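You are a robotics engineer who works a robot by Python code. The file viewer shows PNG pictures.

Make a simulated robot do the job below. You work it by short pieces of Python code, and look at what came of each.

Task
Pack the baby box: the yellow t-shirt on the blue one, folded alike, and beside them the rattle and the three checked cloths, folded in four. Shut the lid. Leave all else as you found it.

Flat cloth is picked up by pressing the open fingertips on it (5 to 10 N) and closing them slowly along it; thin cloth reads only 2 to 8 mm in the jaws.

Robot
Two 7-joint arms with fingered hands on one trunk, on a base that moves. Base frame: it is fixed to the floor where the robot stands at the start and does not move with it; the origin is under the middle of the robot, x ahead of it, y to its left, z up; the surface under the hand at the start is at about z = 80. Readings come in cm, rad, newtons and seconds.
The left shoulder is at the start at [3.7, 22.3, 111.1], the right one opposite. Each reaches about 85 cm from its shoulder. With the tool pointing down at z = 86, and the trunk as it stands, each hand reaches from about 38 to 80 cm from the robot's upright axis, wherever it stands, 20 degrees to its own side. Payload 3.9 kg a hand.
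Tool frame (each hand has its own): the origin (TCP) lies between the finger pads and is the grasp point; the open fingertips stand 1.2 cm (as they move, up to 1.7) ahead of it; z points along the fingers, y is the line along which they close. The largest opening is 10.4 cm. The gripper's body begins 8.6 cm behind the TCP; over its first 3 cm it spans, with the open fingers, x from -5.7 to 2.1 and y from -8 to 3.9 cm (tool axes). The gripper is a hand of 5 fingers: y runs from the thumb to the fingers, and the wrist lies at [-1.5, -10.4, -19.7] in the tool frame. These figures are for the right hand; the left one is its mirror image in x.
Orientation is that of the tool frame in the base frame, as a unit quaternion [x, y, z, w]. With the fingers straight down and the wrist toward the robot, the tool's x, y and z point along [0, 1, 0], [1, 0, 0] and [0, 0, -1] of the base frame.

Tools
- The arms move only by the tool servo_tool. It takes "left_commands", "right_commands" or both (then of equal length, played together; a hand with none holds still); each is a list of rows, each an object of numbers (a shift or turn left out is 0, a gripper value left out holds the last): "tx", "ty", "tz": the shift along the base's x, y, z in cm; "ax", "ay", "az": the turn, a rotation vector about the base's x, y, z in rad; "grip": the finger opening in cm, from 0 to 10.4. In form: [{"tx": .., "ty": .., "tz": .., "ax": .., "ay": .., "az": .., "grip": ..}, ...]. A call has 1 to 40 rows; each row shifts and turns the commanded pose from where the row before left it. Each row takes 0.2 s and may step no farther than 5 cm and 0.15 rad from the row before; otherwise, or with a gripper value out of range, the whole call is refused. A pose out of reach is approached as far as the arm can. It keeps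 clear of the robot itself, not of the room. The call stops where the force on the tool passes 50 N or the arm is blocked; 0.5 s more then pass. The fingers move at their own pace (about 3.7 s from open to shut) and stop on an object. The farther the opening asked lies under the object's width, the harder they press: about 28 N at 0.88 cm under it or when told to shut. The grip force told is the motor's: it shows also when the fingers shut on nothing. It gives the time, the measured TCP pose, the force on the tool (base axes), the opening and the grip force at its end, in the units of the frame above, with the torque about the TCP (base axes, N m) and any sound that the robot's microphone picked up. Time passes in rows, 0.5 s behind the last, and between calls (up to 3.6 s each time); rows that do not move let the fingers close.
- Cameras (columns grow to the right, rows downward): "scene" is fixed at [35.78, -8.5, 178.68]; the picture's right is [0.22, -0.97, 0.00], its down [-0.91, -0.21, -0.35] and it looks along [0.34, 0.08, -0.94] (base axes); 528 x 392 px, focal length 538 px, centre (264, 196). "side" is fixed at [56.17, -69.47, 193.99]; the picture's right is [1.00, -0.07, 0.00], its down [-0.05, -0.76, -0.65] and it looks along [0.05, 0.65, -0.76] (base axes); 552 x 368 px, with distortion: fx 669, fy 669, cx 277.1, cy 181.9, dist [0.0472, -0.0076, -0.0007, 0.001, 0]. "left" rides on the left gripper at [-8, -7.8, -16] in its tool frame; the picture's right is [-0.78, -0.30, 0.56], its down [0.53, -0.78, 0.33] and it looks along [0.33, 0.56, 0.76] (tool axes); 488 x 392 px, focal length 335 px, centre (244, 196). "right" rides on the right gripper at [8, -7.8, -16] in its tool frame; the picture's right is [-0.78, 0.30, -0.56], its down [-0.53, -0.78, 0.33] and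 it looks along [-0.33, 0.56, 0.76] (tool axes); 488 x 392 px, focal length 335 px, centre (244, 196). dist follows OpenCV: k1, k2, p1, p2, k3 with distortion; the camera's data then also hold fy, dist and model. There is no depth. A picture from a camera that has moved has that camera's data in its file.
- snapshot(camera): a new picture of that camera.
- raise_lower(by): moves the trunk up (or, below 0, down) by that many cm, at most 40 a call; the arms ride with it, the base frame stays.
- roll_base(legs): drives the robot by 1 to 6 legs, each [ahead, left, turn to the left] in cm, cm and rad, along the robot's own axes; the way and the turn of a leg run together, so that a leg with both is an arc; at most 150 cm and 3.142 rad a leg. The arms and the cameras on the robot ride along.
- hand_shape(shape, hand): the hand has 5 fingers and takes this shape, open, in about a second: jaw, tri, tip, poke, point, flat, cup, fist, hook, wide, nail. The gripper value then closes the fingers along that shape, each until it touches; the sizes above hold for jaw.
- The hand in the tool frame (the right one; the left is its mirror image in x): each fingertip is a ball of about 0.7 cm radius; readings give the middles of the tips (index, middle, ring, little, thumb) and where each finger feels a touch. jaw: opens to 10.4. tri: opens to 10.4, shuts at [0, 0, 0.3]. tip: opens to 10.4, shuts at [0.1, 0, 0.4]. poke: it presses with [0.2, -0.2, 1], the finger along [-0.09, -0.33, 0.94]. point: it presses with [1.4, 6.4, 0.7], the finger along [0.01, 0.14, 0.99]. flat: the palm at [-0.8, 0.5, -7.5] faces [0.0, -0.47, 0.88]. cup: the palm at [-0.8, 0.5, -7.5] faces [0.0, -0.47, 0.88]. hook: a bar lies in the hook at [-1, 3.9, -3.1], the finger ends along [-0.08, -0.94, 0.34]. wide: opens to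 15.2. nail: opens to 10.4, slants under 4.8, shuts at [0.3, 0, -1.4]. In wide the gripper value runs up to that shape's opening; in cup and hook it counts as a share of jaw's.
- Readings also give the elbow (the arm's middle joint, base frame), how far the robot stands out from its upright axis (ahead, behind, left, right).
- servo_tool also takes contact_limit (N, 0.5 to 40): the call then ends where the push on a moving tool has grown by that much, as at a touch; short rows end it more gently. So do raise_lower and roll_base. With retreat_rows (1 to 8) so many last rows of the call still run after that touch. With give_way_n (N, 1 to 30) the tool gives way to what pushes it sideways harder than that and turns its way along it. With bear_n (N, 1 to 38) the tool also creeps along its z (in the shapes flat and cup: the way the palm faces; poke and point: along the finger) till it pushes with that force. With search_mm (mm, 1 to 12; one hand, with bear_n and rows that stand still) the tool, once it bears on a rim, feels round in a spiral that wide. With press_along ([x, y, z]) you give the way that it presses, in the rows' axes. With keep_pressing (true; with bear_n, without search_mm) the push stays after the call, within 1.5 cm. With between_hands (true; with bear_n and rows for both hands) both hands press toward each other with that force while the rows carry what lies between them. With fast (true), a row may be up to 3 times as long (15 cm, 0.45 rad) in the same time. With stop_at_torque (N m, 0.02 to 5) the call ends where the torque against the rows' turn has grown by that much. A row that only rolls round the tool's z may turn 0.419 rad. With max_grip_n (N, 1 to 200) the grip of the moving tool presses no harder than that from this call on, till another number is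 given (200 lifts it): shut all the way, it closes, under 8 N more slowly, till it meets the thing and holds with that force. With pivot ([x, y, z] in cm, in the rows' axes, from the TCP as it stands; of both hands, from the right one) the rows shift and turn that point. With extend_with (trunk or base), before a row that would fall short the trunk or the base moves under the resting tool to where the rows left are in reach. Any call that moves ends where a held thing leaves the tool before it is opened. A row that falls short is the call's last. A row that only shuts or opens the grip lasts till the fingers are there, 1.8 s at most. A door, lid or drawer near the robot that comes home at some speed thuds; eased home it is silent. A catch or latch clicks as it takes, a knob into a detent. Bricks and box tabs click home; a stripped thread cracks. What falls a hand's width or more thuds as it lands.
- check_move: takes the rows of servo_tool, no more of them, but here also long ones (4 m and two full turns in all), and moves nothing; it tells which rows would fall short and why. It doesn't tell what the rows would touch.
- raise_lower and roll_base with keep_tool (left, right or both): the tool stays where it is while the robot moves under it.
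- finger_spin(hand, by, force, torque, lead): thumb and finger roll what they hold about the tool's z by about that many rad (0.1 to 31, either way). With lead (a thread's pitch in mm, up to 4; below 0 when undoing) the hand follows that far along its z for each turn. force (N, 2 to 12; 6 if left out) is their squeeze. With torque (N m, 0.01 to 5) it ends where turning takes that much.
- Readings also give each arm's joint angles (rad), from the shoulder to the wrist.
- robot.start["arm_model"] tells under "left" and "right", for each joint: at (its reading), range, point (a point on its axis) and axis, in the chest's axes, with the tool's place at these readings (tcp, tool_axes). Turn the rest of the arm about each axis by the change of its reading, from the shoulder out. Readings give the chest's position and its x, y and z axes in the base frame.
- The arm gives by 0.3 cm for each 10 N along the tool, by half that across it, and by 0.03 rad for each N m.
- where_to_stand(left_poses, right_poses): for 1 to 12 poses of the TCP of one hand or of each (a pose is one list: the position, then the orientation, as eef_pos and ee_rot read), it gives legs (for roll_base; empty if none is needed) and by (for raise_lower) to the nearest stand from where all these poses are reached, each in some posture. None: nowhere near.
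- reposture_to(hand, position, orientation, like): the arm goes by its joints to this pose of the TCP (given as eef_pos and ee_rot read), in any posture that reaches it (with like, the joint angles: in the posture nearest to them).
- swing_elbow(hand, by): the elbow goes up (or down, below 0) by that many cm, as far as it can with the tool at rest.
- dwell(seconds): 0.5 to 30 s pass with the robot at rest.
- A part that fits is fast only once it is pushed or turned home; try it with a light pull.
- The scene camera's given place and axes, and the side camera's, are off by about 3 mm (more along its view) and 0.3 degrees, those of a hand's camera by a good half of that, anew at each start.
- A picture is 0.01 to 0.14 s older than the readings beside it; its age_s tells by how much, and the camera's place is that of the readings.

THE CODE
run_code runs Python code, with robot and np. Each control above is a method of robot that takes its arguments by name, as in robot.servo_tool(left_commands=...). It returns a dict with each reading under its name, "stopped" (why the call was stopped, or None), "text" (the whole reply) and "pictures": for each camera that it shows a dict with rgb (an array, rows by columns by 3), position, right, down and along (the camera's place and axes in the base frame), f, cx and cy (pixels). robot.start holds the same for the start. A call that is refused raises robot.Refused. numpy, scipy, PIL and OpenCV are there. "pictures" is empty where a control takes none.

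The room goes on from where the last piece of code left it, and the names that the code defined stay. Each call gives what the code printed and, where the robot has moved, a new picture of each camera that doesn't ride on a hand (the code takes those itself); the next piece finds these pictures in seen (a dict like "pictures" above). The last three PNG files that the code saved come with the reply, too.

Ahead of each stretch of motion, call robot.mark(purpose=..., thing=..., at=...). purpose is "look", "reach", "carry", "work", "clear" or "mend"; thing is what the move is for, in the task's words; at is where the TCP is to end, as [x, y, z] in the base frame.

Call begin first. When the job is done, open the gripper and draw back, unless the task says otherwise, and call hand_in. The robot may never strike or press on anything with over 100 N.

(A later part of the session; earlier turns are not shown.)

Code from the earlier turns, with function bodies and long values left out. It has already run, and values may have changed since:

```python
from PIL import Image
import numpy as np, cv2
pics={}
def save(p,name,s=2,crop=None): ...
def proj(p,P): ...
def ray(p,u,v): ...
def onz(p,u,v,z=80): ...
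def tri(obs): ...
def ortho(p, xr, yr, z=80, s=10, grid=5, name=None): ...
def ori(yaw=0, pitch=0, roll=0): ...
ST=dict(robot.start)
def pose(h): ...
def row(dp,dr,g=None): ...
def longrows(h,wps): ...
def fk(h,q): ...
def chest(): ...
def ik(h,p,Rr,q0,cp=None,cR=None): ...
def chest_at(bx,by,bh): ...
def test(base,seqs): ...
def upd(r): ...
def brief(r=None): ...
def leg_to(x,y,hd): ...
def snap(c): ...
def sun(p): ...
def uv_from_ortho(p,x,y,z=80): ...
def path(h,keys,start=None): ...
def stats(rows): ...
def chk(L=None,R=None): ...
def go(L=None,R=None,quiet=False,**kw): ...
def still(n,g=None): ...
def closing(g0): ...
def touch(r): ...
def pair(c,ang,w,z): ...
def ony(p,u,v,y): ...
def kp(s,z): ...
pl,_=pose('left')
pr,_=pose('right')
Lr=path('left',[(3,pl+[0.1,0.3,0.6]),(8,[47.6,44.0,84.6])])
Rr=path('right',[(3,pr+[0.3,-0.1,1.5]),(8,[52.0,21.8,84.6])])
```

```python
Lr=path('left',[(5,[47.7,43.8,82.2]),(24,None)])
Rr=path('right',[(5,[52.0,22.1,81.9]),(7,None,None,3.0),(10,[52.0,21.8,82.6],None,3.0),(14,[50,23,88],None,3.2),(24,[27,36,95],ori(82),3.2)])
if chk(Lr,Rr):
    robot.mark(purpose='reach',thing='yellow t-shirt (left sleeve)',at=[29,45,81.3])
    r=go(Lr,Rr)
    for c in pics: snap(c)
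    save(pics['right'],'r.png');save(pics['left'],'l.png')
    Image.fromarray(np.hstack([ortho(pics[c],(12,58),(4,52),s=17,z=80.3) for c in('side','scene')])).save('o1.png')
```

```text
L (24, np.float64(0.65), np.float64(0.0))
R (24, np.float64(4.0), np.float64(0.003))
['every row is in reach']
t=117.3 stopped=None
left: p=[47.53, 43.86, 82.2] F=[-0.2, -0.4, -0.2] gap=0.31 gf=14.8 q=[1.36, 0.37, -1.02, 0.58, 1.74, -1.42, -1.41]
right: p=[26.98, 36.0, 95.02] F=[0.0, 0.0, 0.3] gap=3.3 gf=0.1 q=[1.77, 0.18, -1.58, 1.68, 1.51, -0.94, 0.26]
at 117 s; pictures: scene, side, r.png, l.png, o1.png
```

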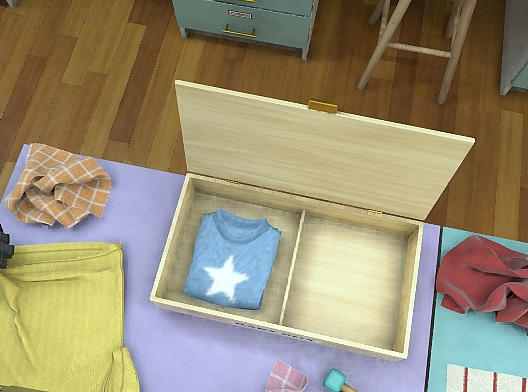

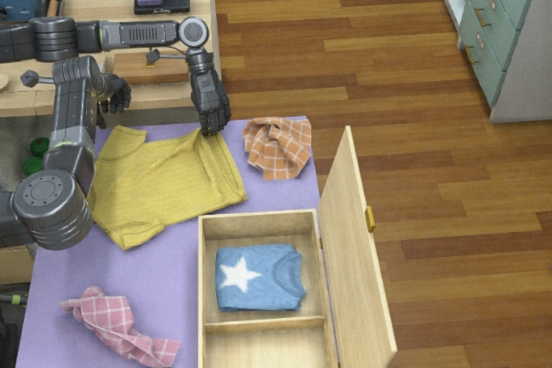

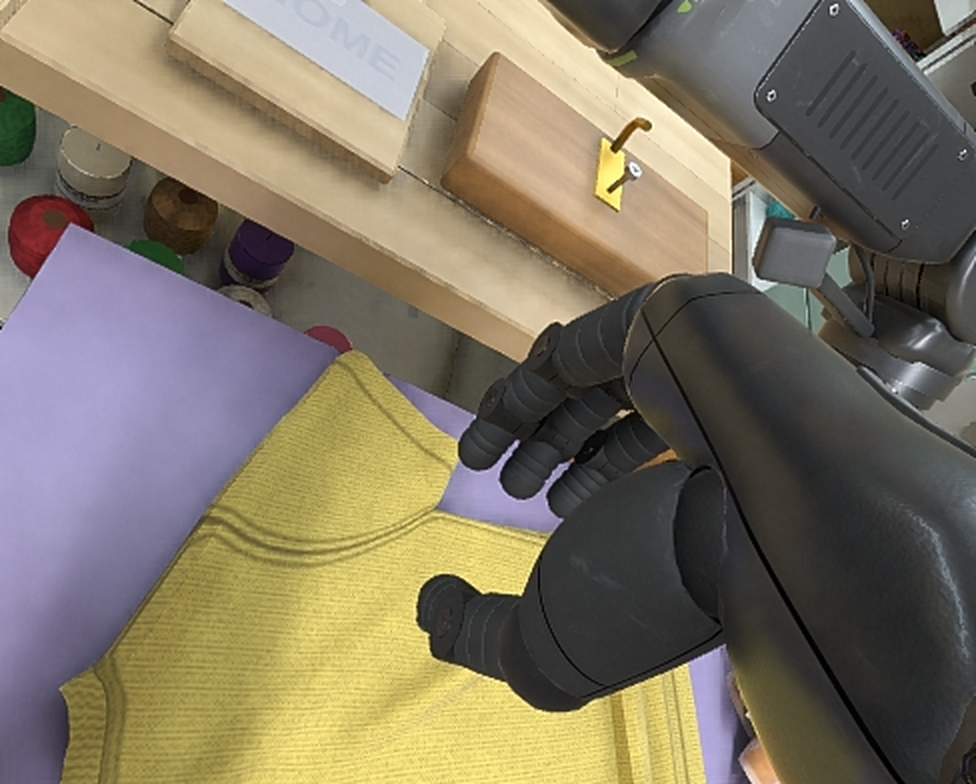

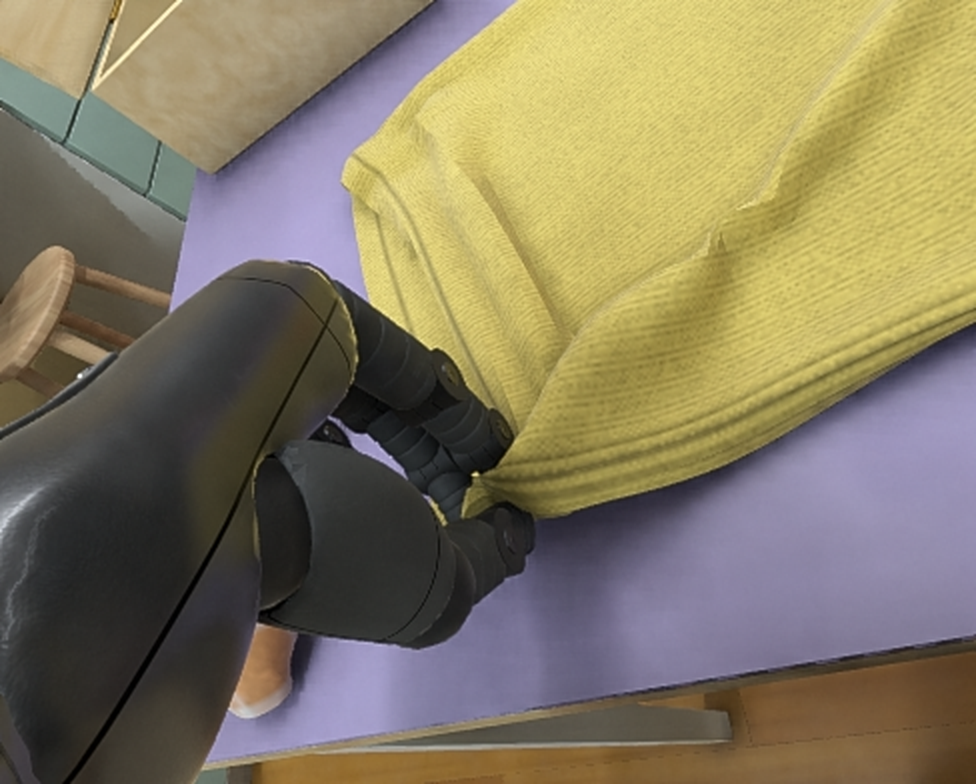

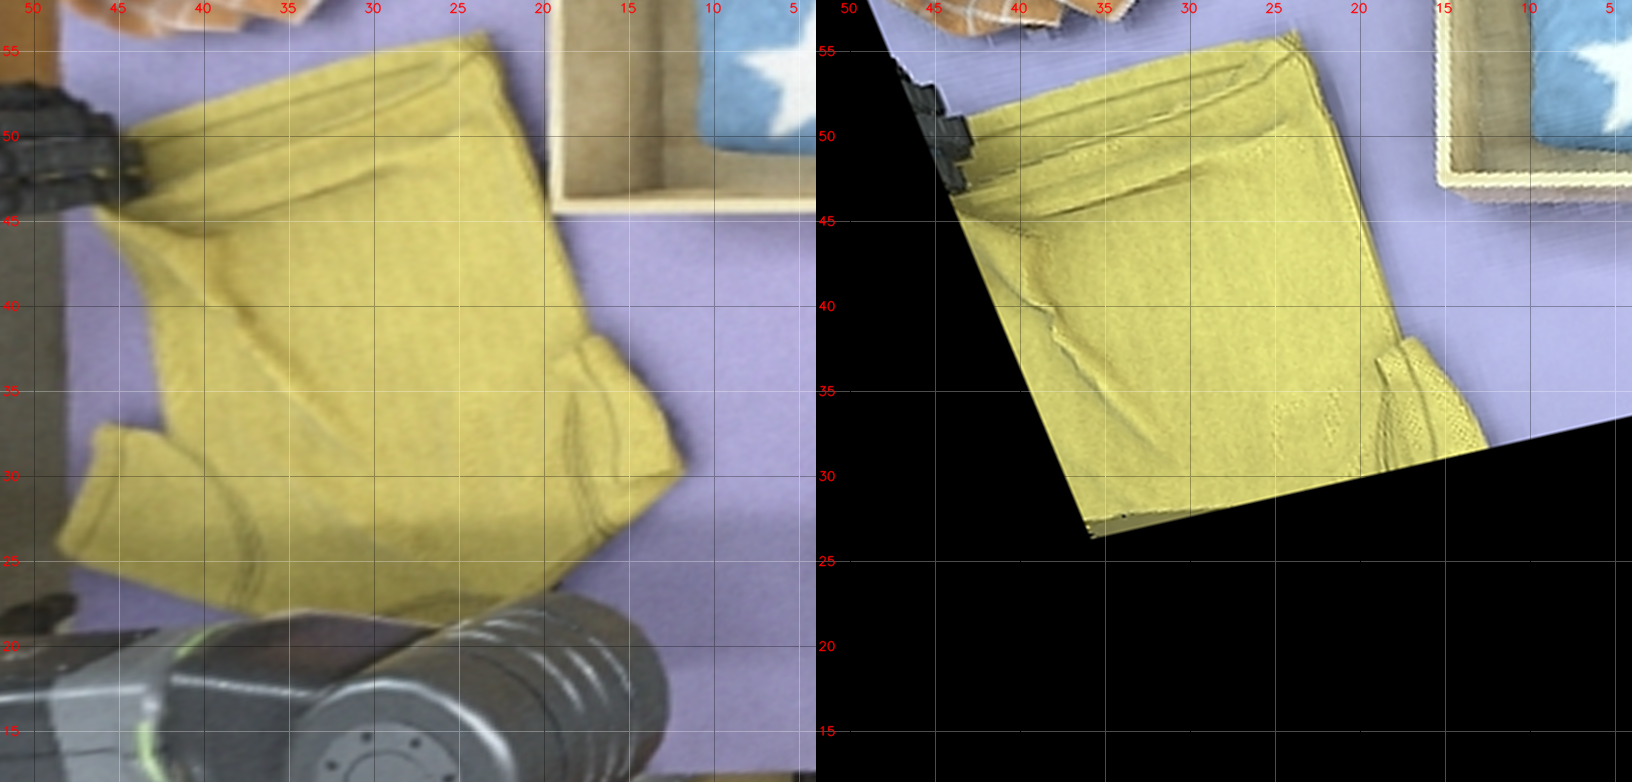

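```python
R=pics['right']
ortho(R,(16,38),(26,52),s=38,z=80.3,grid=1,name='o1.png')
pts={'Lcollar':(onz(R,60/2,688/2,80.4),(0,4.7)),'Lsleeve_up':(onz(R,350/2,350/2,80.4),(9.3,21.8)),'Larm':(onz(R,440/2,511/2,80.3),(15,13.5)),
'Lshoulder':(onz(R,207/2,517/2,80.3),(3.5,11.4)),'Rshoulder':(np.array([26.6,16.2,0]),(3.5,-11.4)),'Rhem':(np.array([56.1,23.2,0]),(35.6,-13.5)),'Rside':(np.array([45.2,19.4,0]),(24,-13.5))}
def fit2(src,dst):
    src=np.array(src,float);dst=np.array(dst,float);a=src-src.mean(0);b=dst-dst.mean(0)
    th=np.arctan2((a[:,0]*b[:,1]-a[:,1]*b[:,0]).sum(),(a*b).sum());M=np.array([[np.cos(th),-np.sin(th)],[np.sin(th),np.cos(th)]])
    return th,M,dst.mean(0)-M@src.mean(0)
th,M,O=fit2([v[1] for v in pts.values()],[v[0][:2] for v in pts.values()])
print(np.degrees(th),O)
for k,v in pts.items(): print(k,np.round(v[0],1),np.round(M.T@(v[0][:2]-O),1),v[1])
print('left tcp',M.T@(pose('left')[0][:2]-O))
```

```text
13.692104008083891 [20.50942799 25.87343972]
Lcollar [19.8 29.7 80.4] [0.2 3.9] (0, 4.7)
Lsleeve_up [25.7 48.  80.4] [10.3 20.3] (9.3, 21.8)
Larm [33.2 41.6 80.3] [16.  12.3] (15, 13.5)
Lshoulder [22.2 37.2 80.3] [ 4.4 10.6] (3.5, 11.4)
Rshoulder [26.6 16.2  0. ] [  3.6 -10.8] (3.5, -11.4)
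Rhem [56.1 23.2  0. ] [ 33.9 -11. ] (35.6, -13.5)
Rside [45.2 19.4  0. ] [ 22.5 -12.1] (24, -13.5)
left tcp [30.51018996 11.07952938]
at 117 s; pictures: o1.png
```

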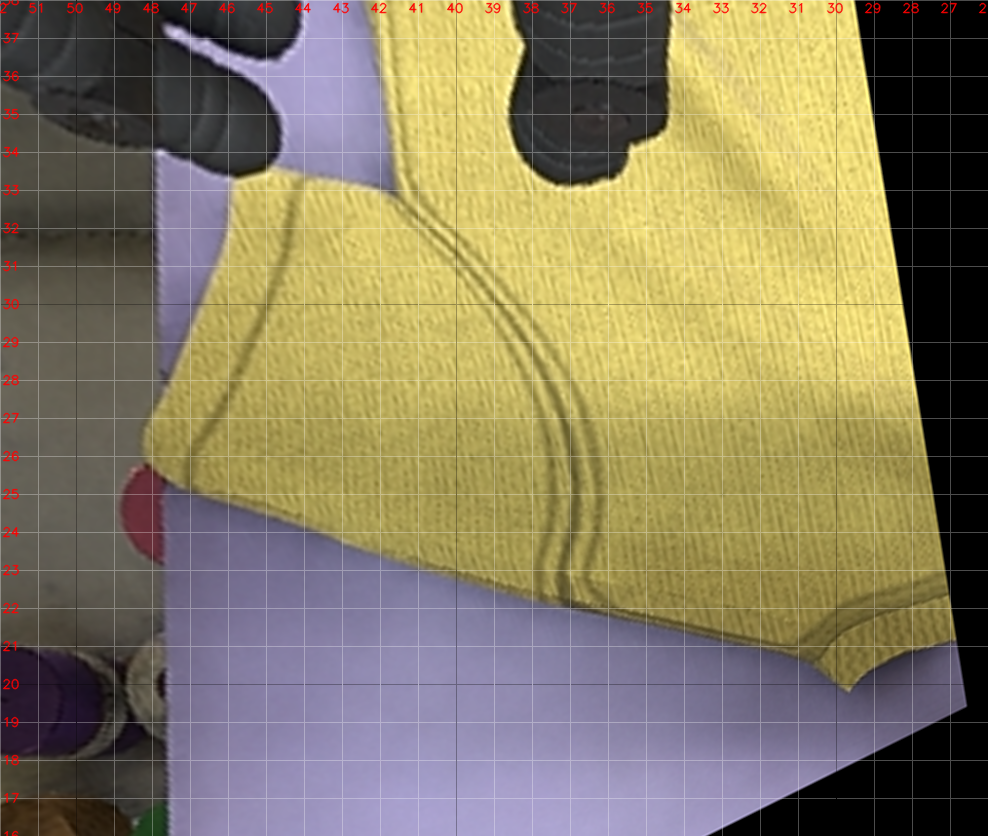

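```python
TH=16.;O=np.array([20.7,25.2])
def W_(s,t,z):
    a=np.radians(TH);return np.array([O[0]+s*np.cos(a)-t*np.sin(a),O[1]+s*np.sin(a)+t*np.cos(a),z])
def S_(p):
    a=np.radians(TH);d=np.array(p[:2])-O;return np.array([d[0]*np.cos(a)+d[1]*np.sin(a),-d[0]*np.sin(a)+d[1]*np.cos(a)])
Rr=path('right',[(6,[28.9,44.3,86],ori(85),2.4),(10,[29.05,44.95,81.9],ori(85),2.4)])
if chk(None,Rr):
    r=go(R=Rr,quiet=True)
    r=go(R=still(4),bear_n=6);save(snap('right'),'r0.png',3,crop=(120,130,350,380));print(ST['right_fingertips'])
    r=go(R=closing(2.4),bear_n=6,max_grip_n=15);print(ST['right_fingertips']);save(snap('right'),'r1.png',3,crop=(120,130,350,380))
```

```text
R (10, np.float64(2.73), np.float64(0.009))
['every row is in reach']
t=121.7 stopped=None
left: p=[47.52, 43.78, 82.15] F=[-0.1, -0.3, 0.2] gap=0.31 gf=15.0 q=[1.36, 0.37, -1.02, 0.58, 1.74, -1.42, -1.41]
right: p=[29.04, 44.96, 81.33] F=[-0.1, -0.2, 6.8] gap=2.44 gf=0.1 q=[1.47, -0.11, -1.65, 1.2, 1.42, -0.8, -0.0]
[[0.63, 1.79, 0.36], [-1.13, 1.93, 0.39], [-2.82, 1.95, -0.03], [-4.3, 2.16, -1.16], [-0.06, -1.99, 0.34]]
t=124.0 stopped=None
left: p=[47.54, 43.76, 82.18] F=[-0.1, -0.1, 0.1] gap=0.31 gf=14.8 q=[1.36, 0.37, -1.02, 0.58, 1.74, -1.42, -1.41]
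right: p=[29.05, 44.94, 81.21] F=[0.8, 0.9, 7.0] gap=0.81 gf=15.4 q=[1.47, -0.11, -1.65, 1.2, 1.41, -0.8, -0.0]
[[0.62, 1.04, 0.22], [-1.12, 0.8, 0.23], [-2.69, 0.59, -0.02], [-4.33, 0.77, -1.19], [0.08, -0.36, 0.07]]
at 124 s; pictures: scene, side, r0.png, r1.png
```

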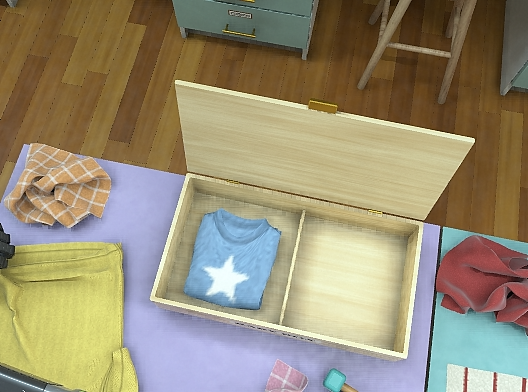

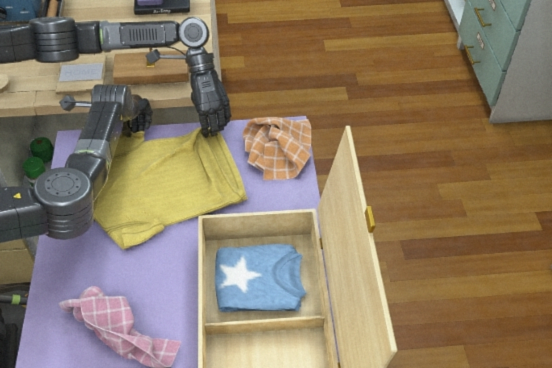

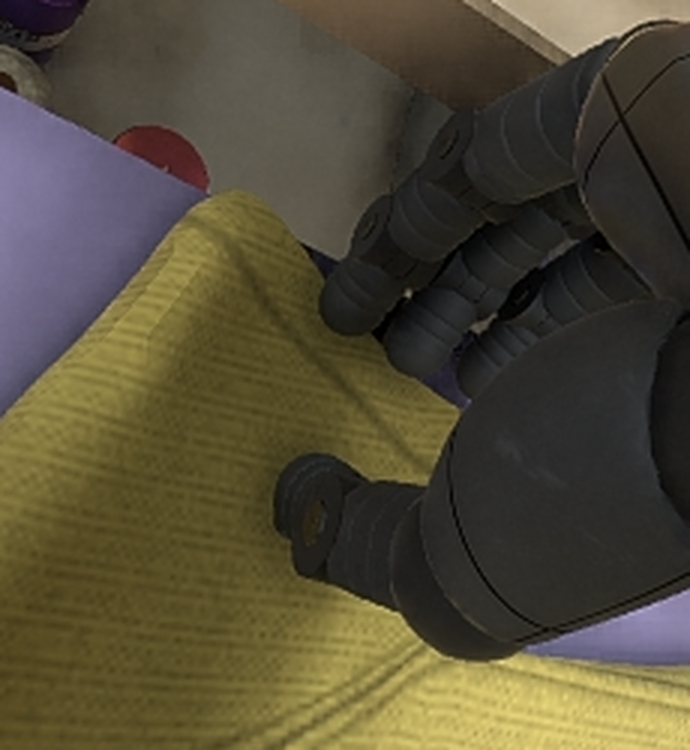

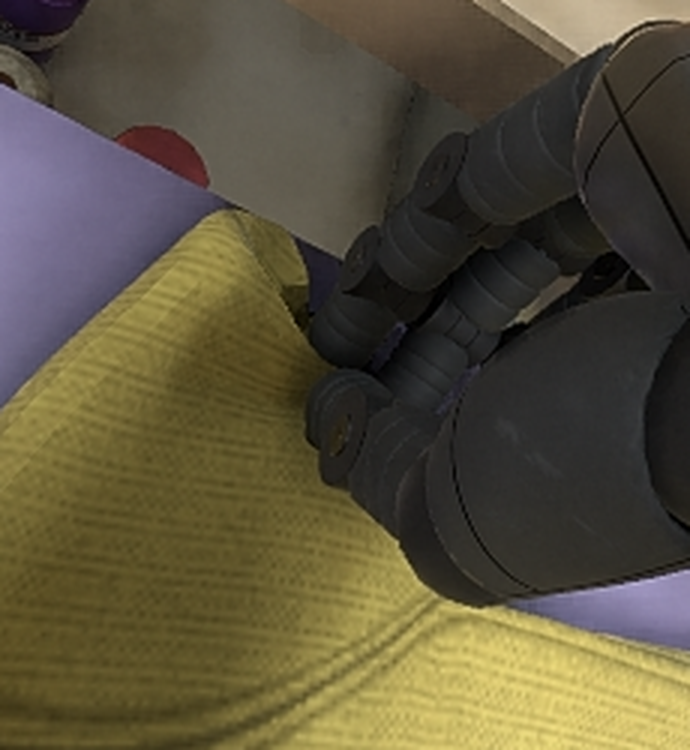

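```python
print(S_(pose('left')[0]),S_(pose('right')[0]))
Rr=path('right',[(4,W_(13.5,15.8,84),ori(88,4)),(8,W_(13.5,11.5,87.3),ori(96,12)),(12,W_(13.5,6.5,88),ori(105,20)),(16,W_(13.5,1.8,85.8),ori(113,27)),(20,W_(13.5,-0.5,83),ori(118,30))])
Lr=path('left',[(4,W_(30.9,10.2,83.2),ori(-76,0)),(8,W_(30.9,8.8,84.2),ori(-75,-6)),(12,W_(30.9,6.9,84.4),ori(-74,-13)),(16,W_(30.9,5.0,83.7),ori(-74,-20)),(20,W_(30.9,3.9,82.8),ori(-74,-24))])
if chk(Lr,Rr):
    robot.mark(purpose='work',thing='yellow t-shirt (fold the left side)',at=W_(13.5,-0.5,83).tolist())
    r=go(Lr,Rr)
    for c in pics: snap(c)
    save(pics['right'],'r.png');save(pics['left'],'l.png')
    Image.fromarray(np.hstack([ortho(pics[c],(12,58),(4,52),s=17,z=80.6) for c in('side','scene')])).save('o1.png')
```

```text
[30.91609324 10.44291045] [13.46761656 16.67373396]
L (20, np.float64(0.54), np.float64(0.031))
R (20, np.float64(1.56), np.float64(0.053))
['every row is in reach']
t=129.1 stopped=None
left: p=[49.4, 37.43, 82.82] F=[0.0, 0.0, 0.3] gap=0.31 gf=14.4 q=[1.52, 0.01, -1.25, 0.31, 1.43, -1.44, -1.17]
right: p=[33.82, 28.39, 82.6] F=[0.0, 0.4, 0.3] gap=0.55 gf=14.8 q=[1.14, 0.31, -1.15, 1.14, 2.15, -1.21, -1.42]
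at 129 s; pictures: scene, side, r.png, l.png, o1.png
```

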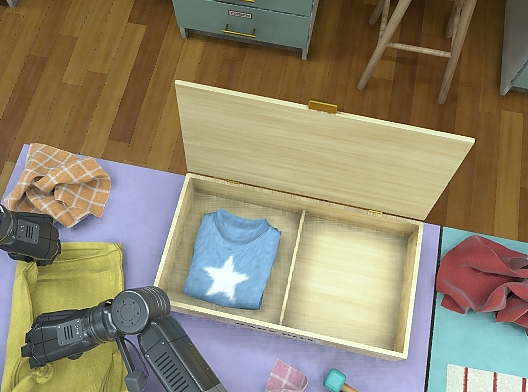

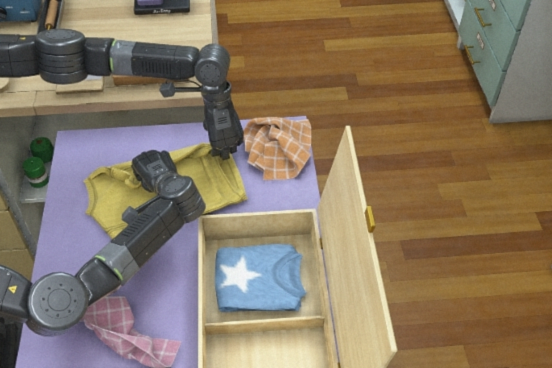

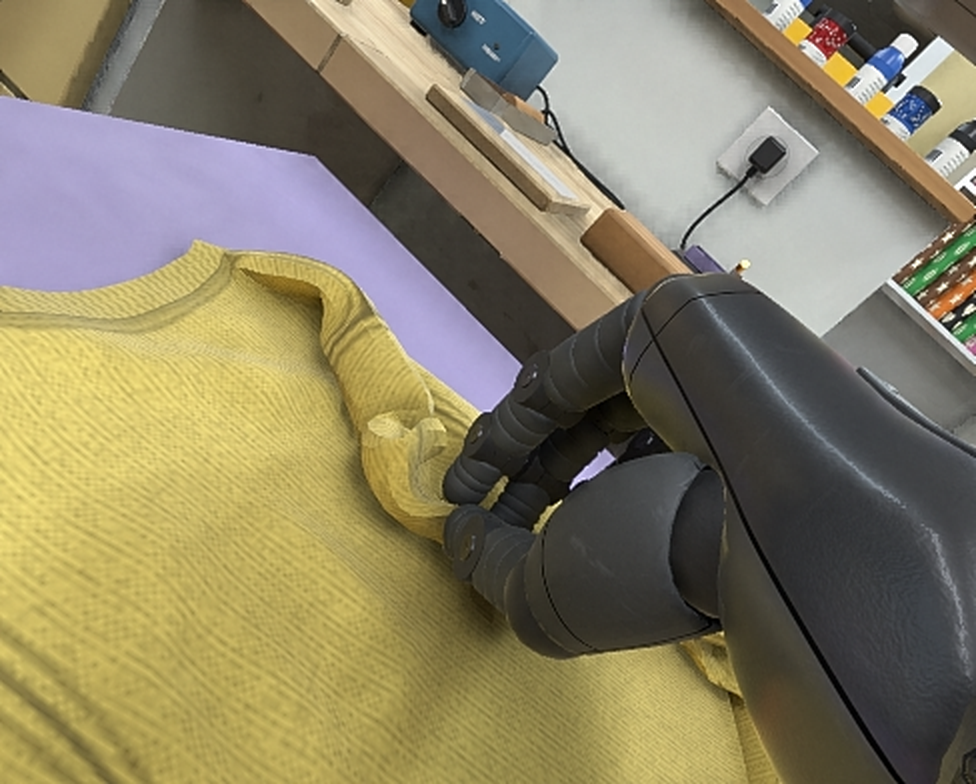

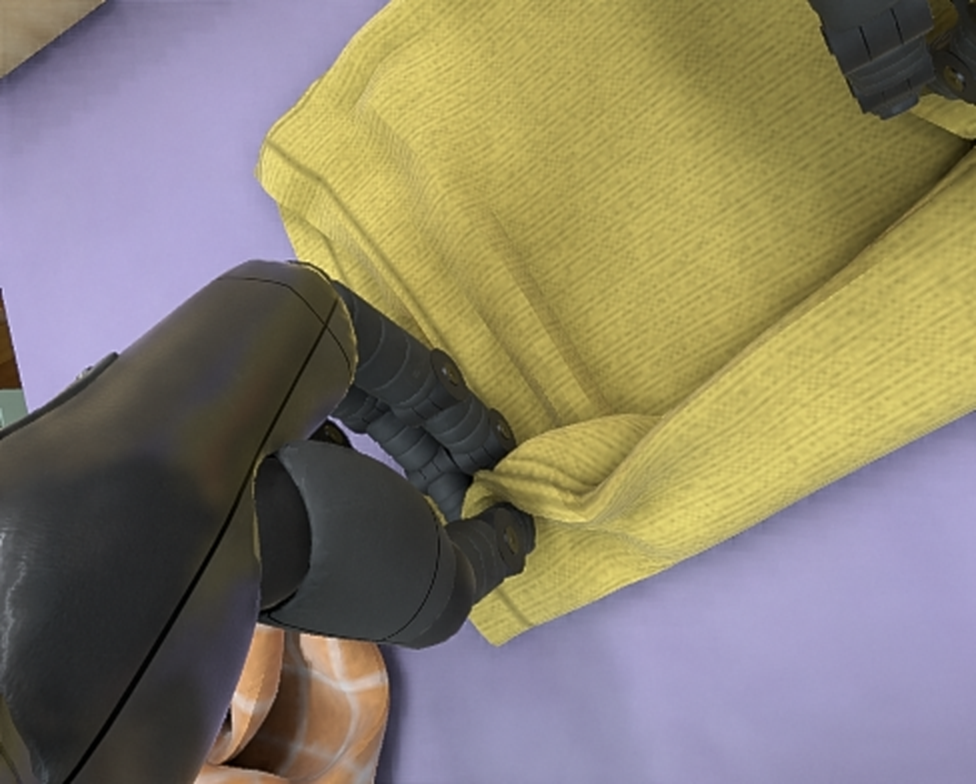

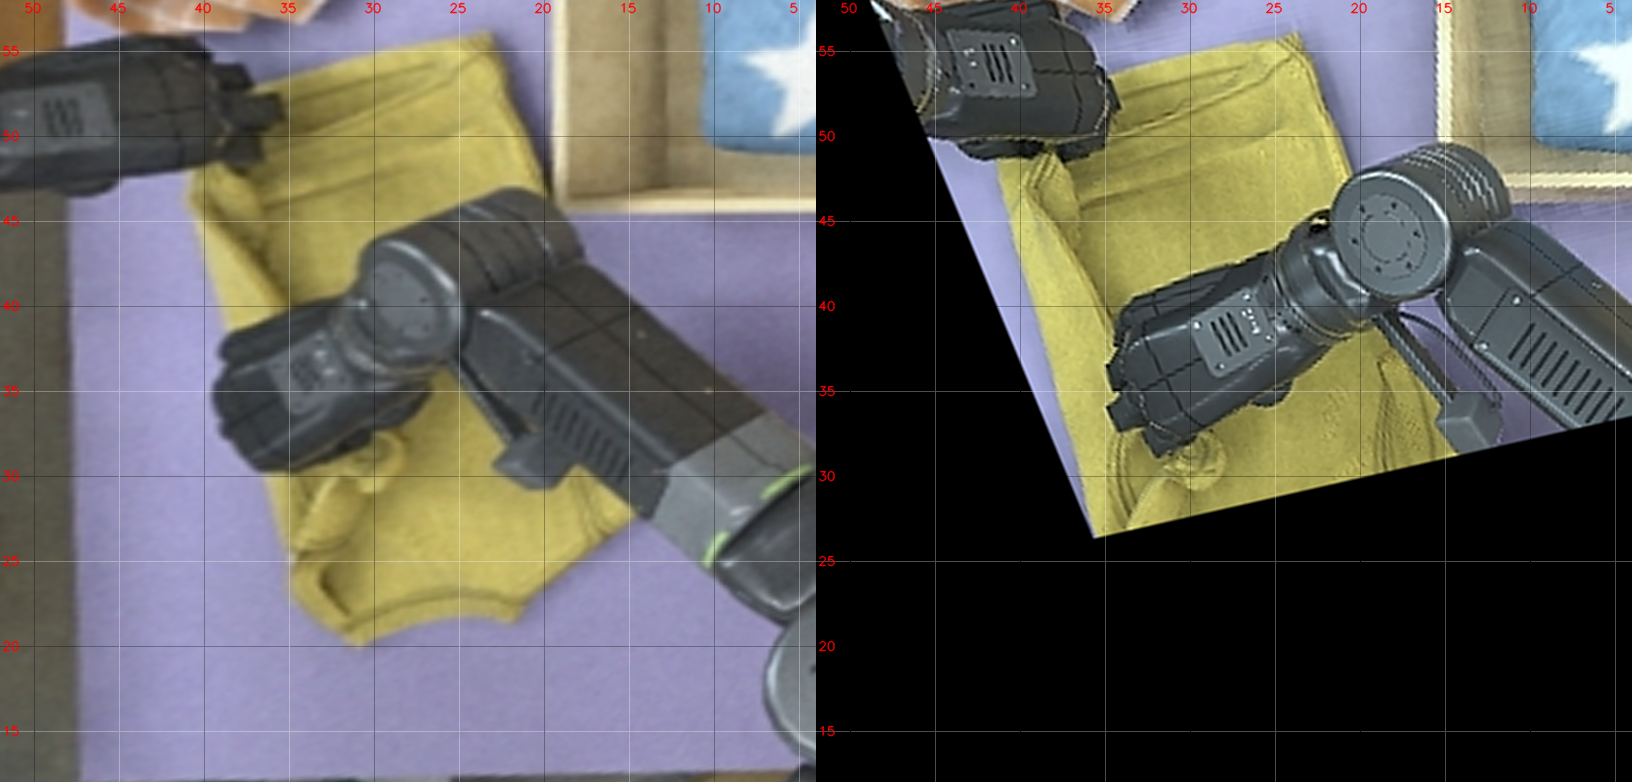

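```python
Rr=path('right',[(2,W_(13.4,-1.0,82.5),ori(117,26)),(6,W_(13.2,-1.4,82.2),ori(114,6),2.4),(12,W_(12.5,-6.0,82.2),ori(110,3),2.4),(16,W_(15,-8,87),ori(104,2),2.6),(27,[48,21,95],ori(95,0),2.6)])
Lr=path('left',[(2,W_(30.9,3.3,82.8),ori(-74,-22)),(6,W_(30.9,3.0,82.6),ori(-74,-5),2.4),(12,W_(30.9,-0.5,82.5),ori(-74,-2),2.4),(16,W_(29,2,88),ori(-74,0),2.6),(27,[30,37,97],ori(-74,0),2.6)])
if chk(Lr,Rr):
    robot.mark(purpose='clear',thing='yellow t-shirt',at=[48,21,95])
    r=go(Lr,Rr)
    for c in pics: snap(c)
    save(pics['right'],'r.png');save(pics['left'],'l.png')
    Image.fromarray(np.hstack([ortho(pics[c],(12,58),(4,52),s=17,z=80.6) for c in('side','scene')])).save('o1.png')
```

```text
L (27, np.float64(2.36), np.float64(0.074))
R (27, np.float64(1.85), np.float64(0.088))
['every row is in reach']
t=135.7 stopped=None
left: p=[29.99, 37.03, 96.95] F=[0.2, 0.0, 0.1] gap=2.68 gf=0.1 q=[1.36, 0.85, -0.99, 1.81, 1.78, -1.4, -0.52]
right: p=[47.94, 21.02, 95.05] F=[0.2, 0.0, 0.3] gap=2.57 gf=0.1 q=[1.62, 0.29, -1.31, 0.91, 1.89, -1.33, -0.92]
at 136 s; pictures: scene, side, r.png, l.png, o1.png
```

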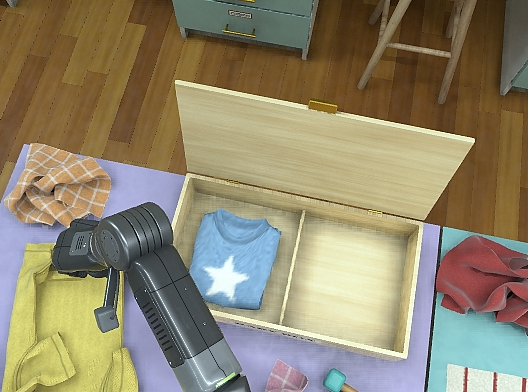

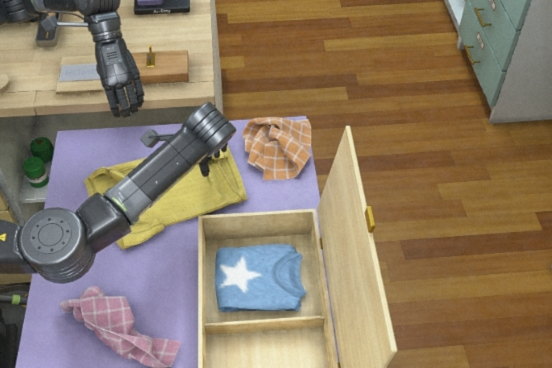

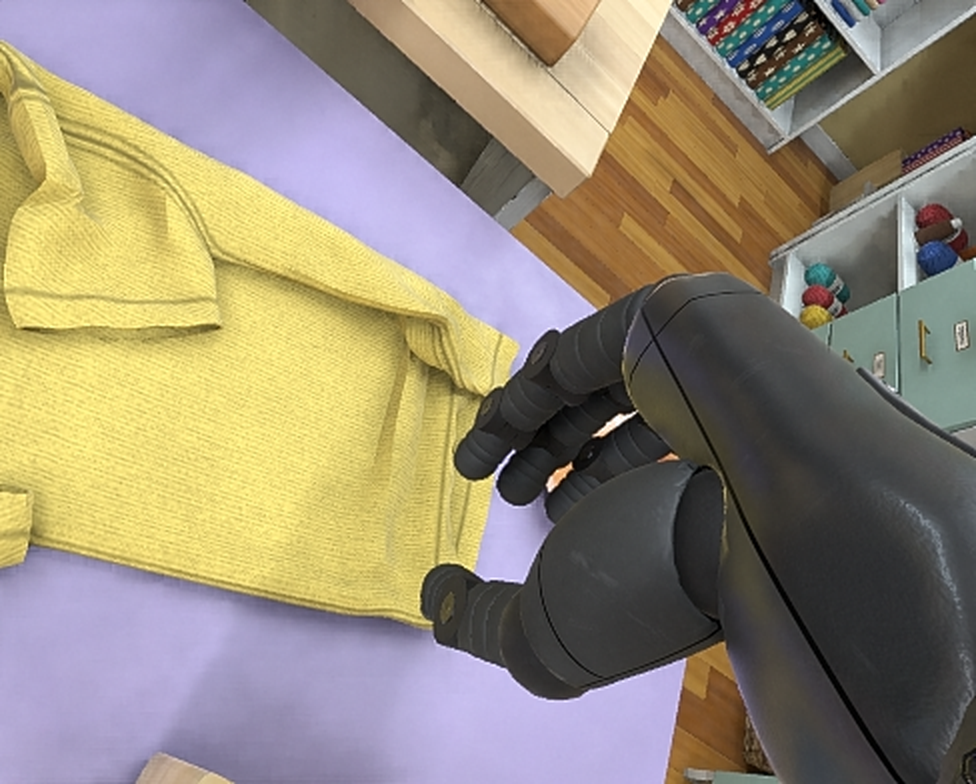

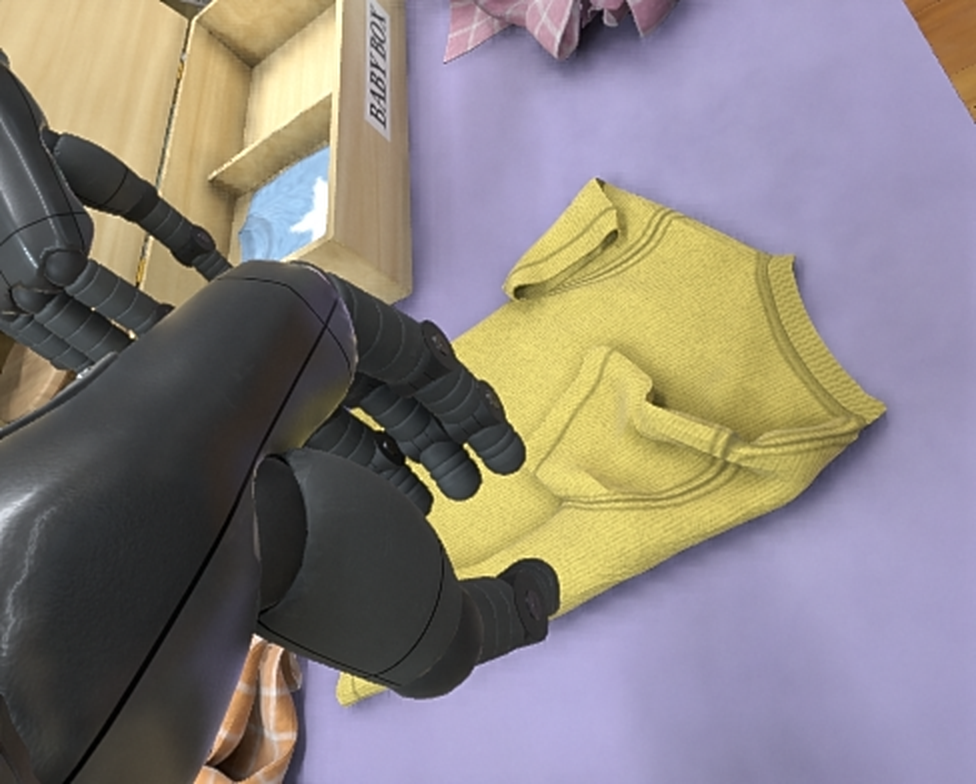

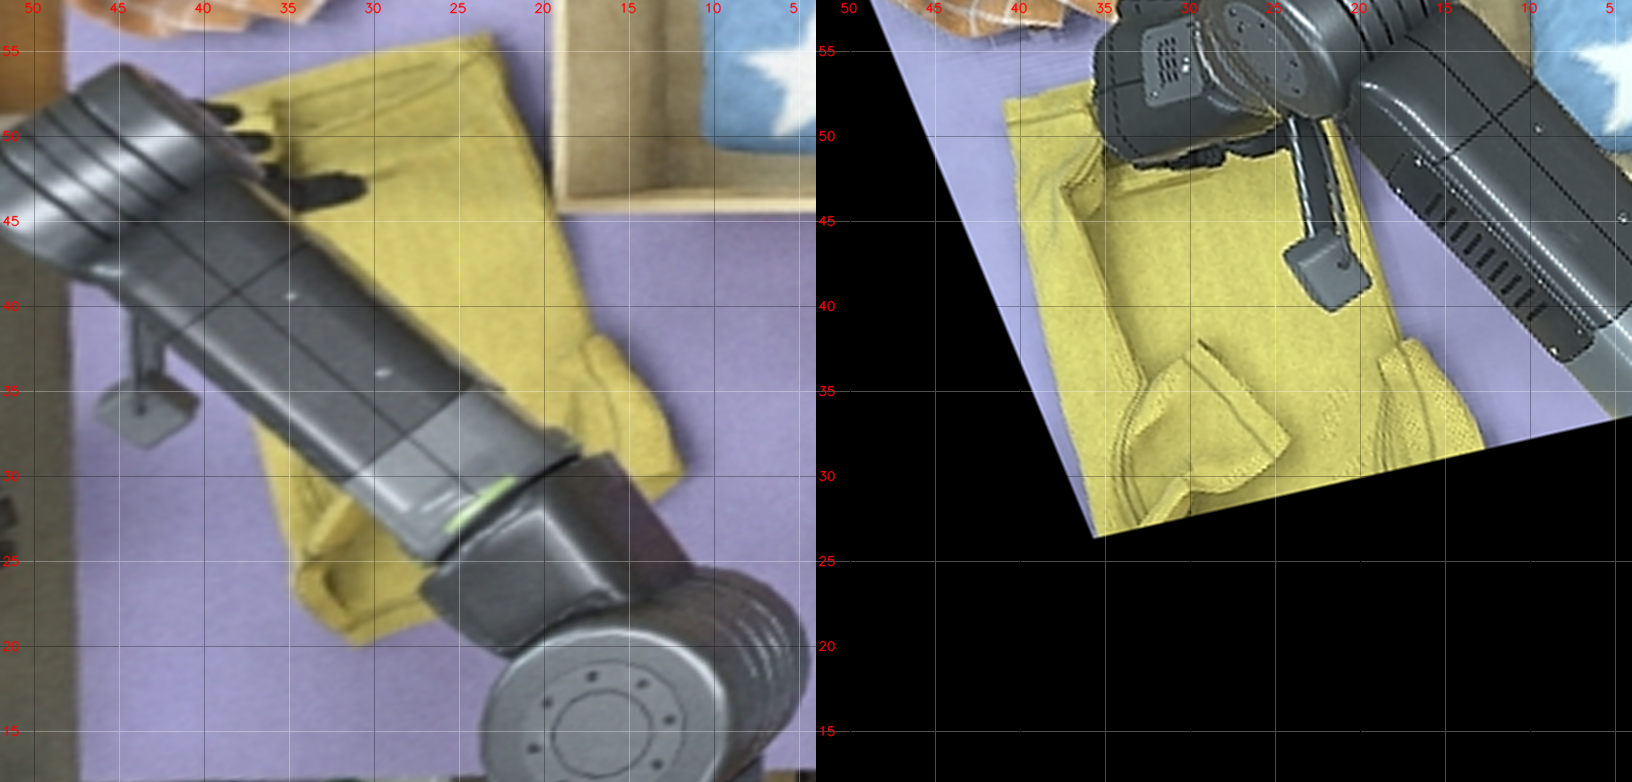

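```python
def sortho(p,sr,tr,z=80.4,s=25,grid=2):
    ss=sr[1]-(np.arange(int((sr[1]-sr[0])*s))+.5)/s; ts=tr[1]-(np.arange(int((tr[1]-tr[0])*s))+.5)/s
    A,B=np.meshgrid(ss,ts,indexing='ij');a=np.radians(TH)
    P=np.stack([O[0]+A*np.cos(a)-B*np.sin(a),O[1]+A*np.sin(a)+B*np.cos(a),np.full_like(A,z)],-1)
    uv,zz=proj(p,P);uv[zz<=0]=-100
    im=np.ascontiguousarray(cv2.remap(np.asarray(p['rgb']).astype(np.uint8),(uv[...,0]-.5).astype(np.float32),(uv[...,1]-.5).astype(np.float32),cv2.INTER_CUBIC))
    ov=im.copy()
    xs=range(int(np.ceil(sr[0]/grid))*grid,int(sr[1])+1,grid);ys=range(int(np.ceil(tr[0]/grid))*grid,int(tr[1])+1,grid)
    for x in xs: r=int((sr[1]-x)*s);cv2.line(ov,(0,r),(im.shape[1],r),(255,255,255) if x%10 else (0,0,0),1)
    for y in ys: c=int((tr[1]-y)*s);cv2.line(ov,(c,0),(c,im.shape[0]),(255,255,255) if y%10 else (0,0,0),1)
    im=cv2.addWeighted(ov,.3,im,.7,0)
    for x in xs: cv2.putText(im,str(x),(2,int((sr[1]-x)*s)+4),0,.42,(255,0,0),1,cv2.LINE_AA)
    for y in ys: cv2.putText(im,str(y),(int((tr[1]-y)*s)-10,12),0,.42,(255,0,0),1,cv2.LINE_AA)
    return im
def sview(cams,sr,tr,name='o1.png',**kw):
    Image.fromarray(np.hstack([sortho(pics[c],sr,tr,**kw) for c in cams])).save(name)
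sview(['left','right'],(-2,38),(-20,11),s=24,z=80.5)
```

```text
at 136 s; pictures: o1.png
```

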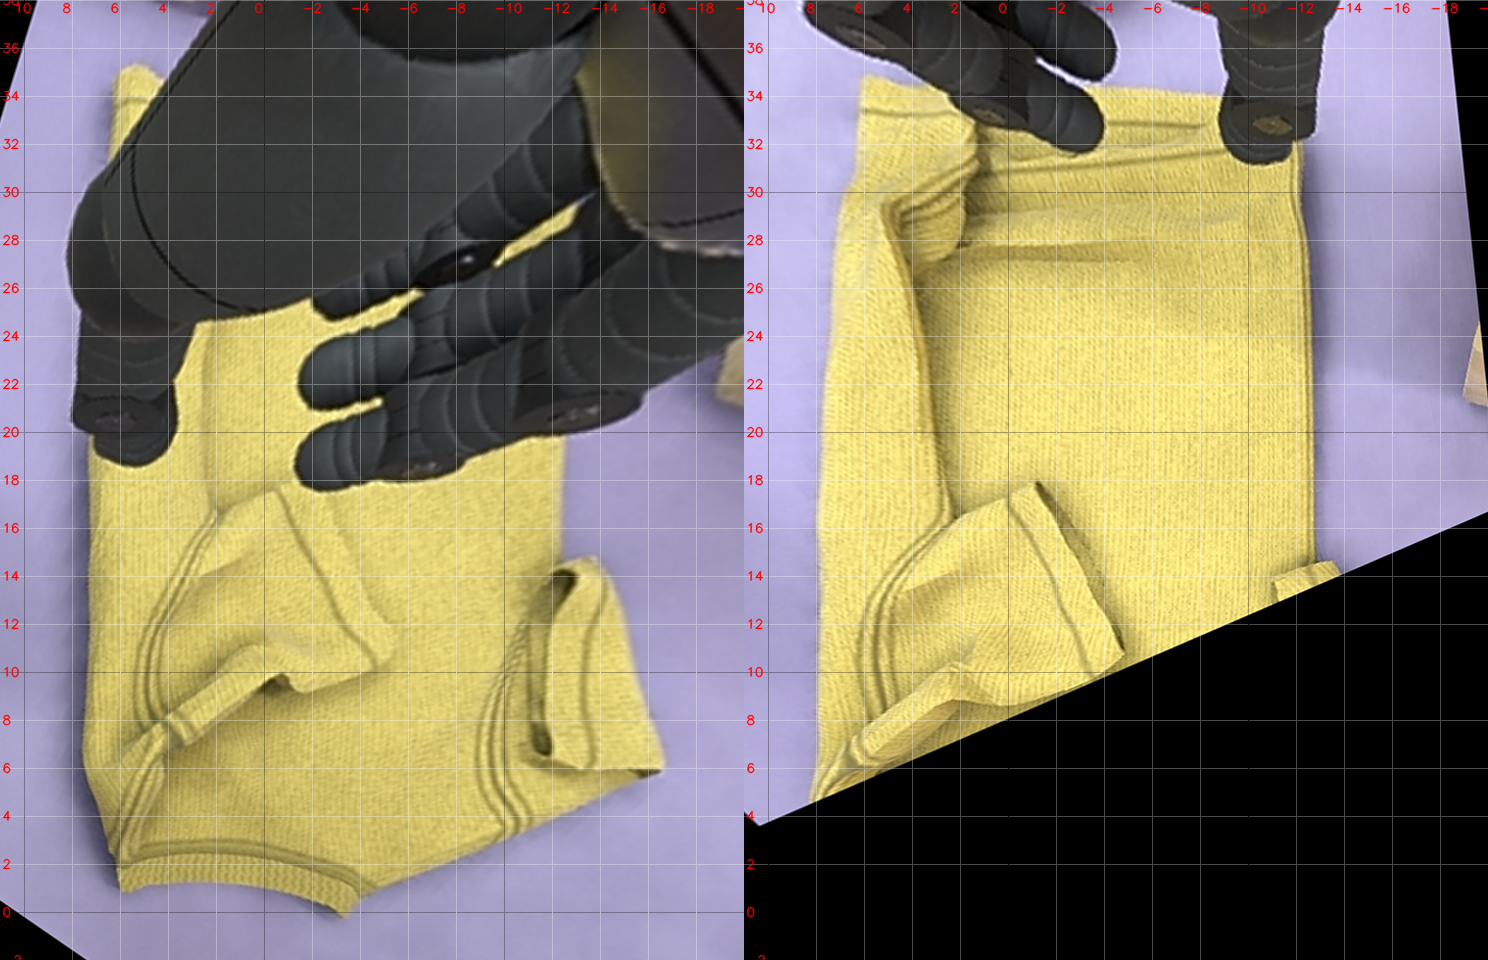

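```python
d=np.array([0.3,-0.954]);f0=np.array([8.8,-9.6])
def tcp_for(f,z): 
    q=f-d*1.9;return W_(q[0],q[1],z)
Lr=path('left',[(7,tcp_for(f0-d*1.5,87),ori(-57),2.4),(12,tcp_for(f0,81.7),ori(-57),2.4),(14,tcp_for(f0+d*1.2,81.6),None,2.4),(26,tcp_for(f0+d*11.0,81.55),None,2.4)])
Rr=path('right',[(12,W_(31.5,-11.2,90),ori(104,1),2.4),(26,W_(32,-11.0,82.2),ori(106,1),2.4)])
if chk(Lr,Rr):
    robot.mark(purpose='reach',thing='yellow t-shirt (right sleeve and hem corner)',at=tcp_for(f0+d*11,81.5).tolist())
    r=go(Lr,Rr)
    for c in pics: snap(c)
    save(pics['right'],'r.png');save(pics['left'],'l.png')
    sview(['left','scene'],(-2,38),(-24,11),s=22,z=80.4)
```

```text
L (26, np.float64(3.7), np.float64(0.042))
R (26, np.float64(0.85), np.float64(0.013))
['right hand would fall short: row 7, 8, 9, 10, 11, 16, 20, 24 (row 7: the arm is stretched; short by 0.9 cm and 0.017 rad; the last pose is in reach with the trunk moved by -10.0 cm; with extend_with the robot looks for a place from which the rows are in reach)']
at 136 s; pictures: scene, side
```

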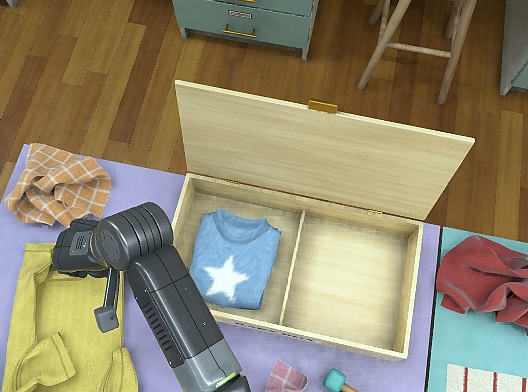

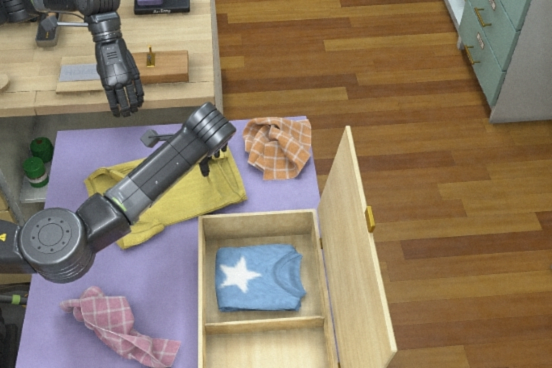

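```python
robot.mark(purpose='reach',thing='yellow t-shirt (right sleeve and hem corner)',at=tcp_for(f0+d*11,81.5).tolist())
r=upd(robot.roll_base(legs=[[6,0,0]]));print(ST['robot x, y, heading'])
Lr=path('left',[(8,tcp_for(f0-d*1.5,87),ori(-57),2.4),(13,tcp_for(f0,81.7),ori(-57),2.4),(15,tcp_for(f0+d*1.2,81.6),None,2.4),(27,tcp_for(f0+d*11.0,81.55),None,2.4)])
Rr=path('right',[(13,W_(31.5,-11.2,90),ori(104,1),2.4),(27,W_(32,-11.0,82.2),ori(106,1),2.4)])
if chk(Lr,Rr):
    r=go(Lr,Rr)
    for c in pics: snap(c)
    save(pics['right'],'r.png');save(pics['left'],'l.png')
    sview(['left','right'],(-2,38),(-24,11),s=22,z=80.4)
```

```text
[-6.97, 16.5, 0.149]
L (27, np.float64(3.6), np.float64(0.037))
R (27, np.float64(0.64), np.float64(0.013))
['every row is in reach']
t=143.9 stopped=None
left: p=[36.83, 10.81, 81.55] F=[-0.3, -0.2, 0.4] gap=2.53 gf=0.0 q=[1.19, 0.21, -1.34, 1.72, 0.95, -1.13, 0.3]
right: p=[54.58, 23.35, 82.1] F=[0.4, 0.4, 0.8] gap=2.44 gf=0.2 q=[1.44, 0.05, -1.26, 0.46, 1.86, -1.36, -1.42]
at 144 s; pictures: scene, side, r.png, l.png, o1.png
```

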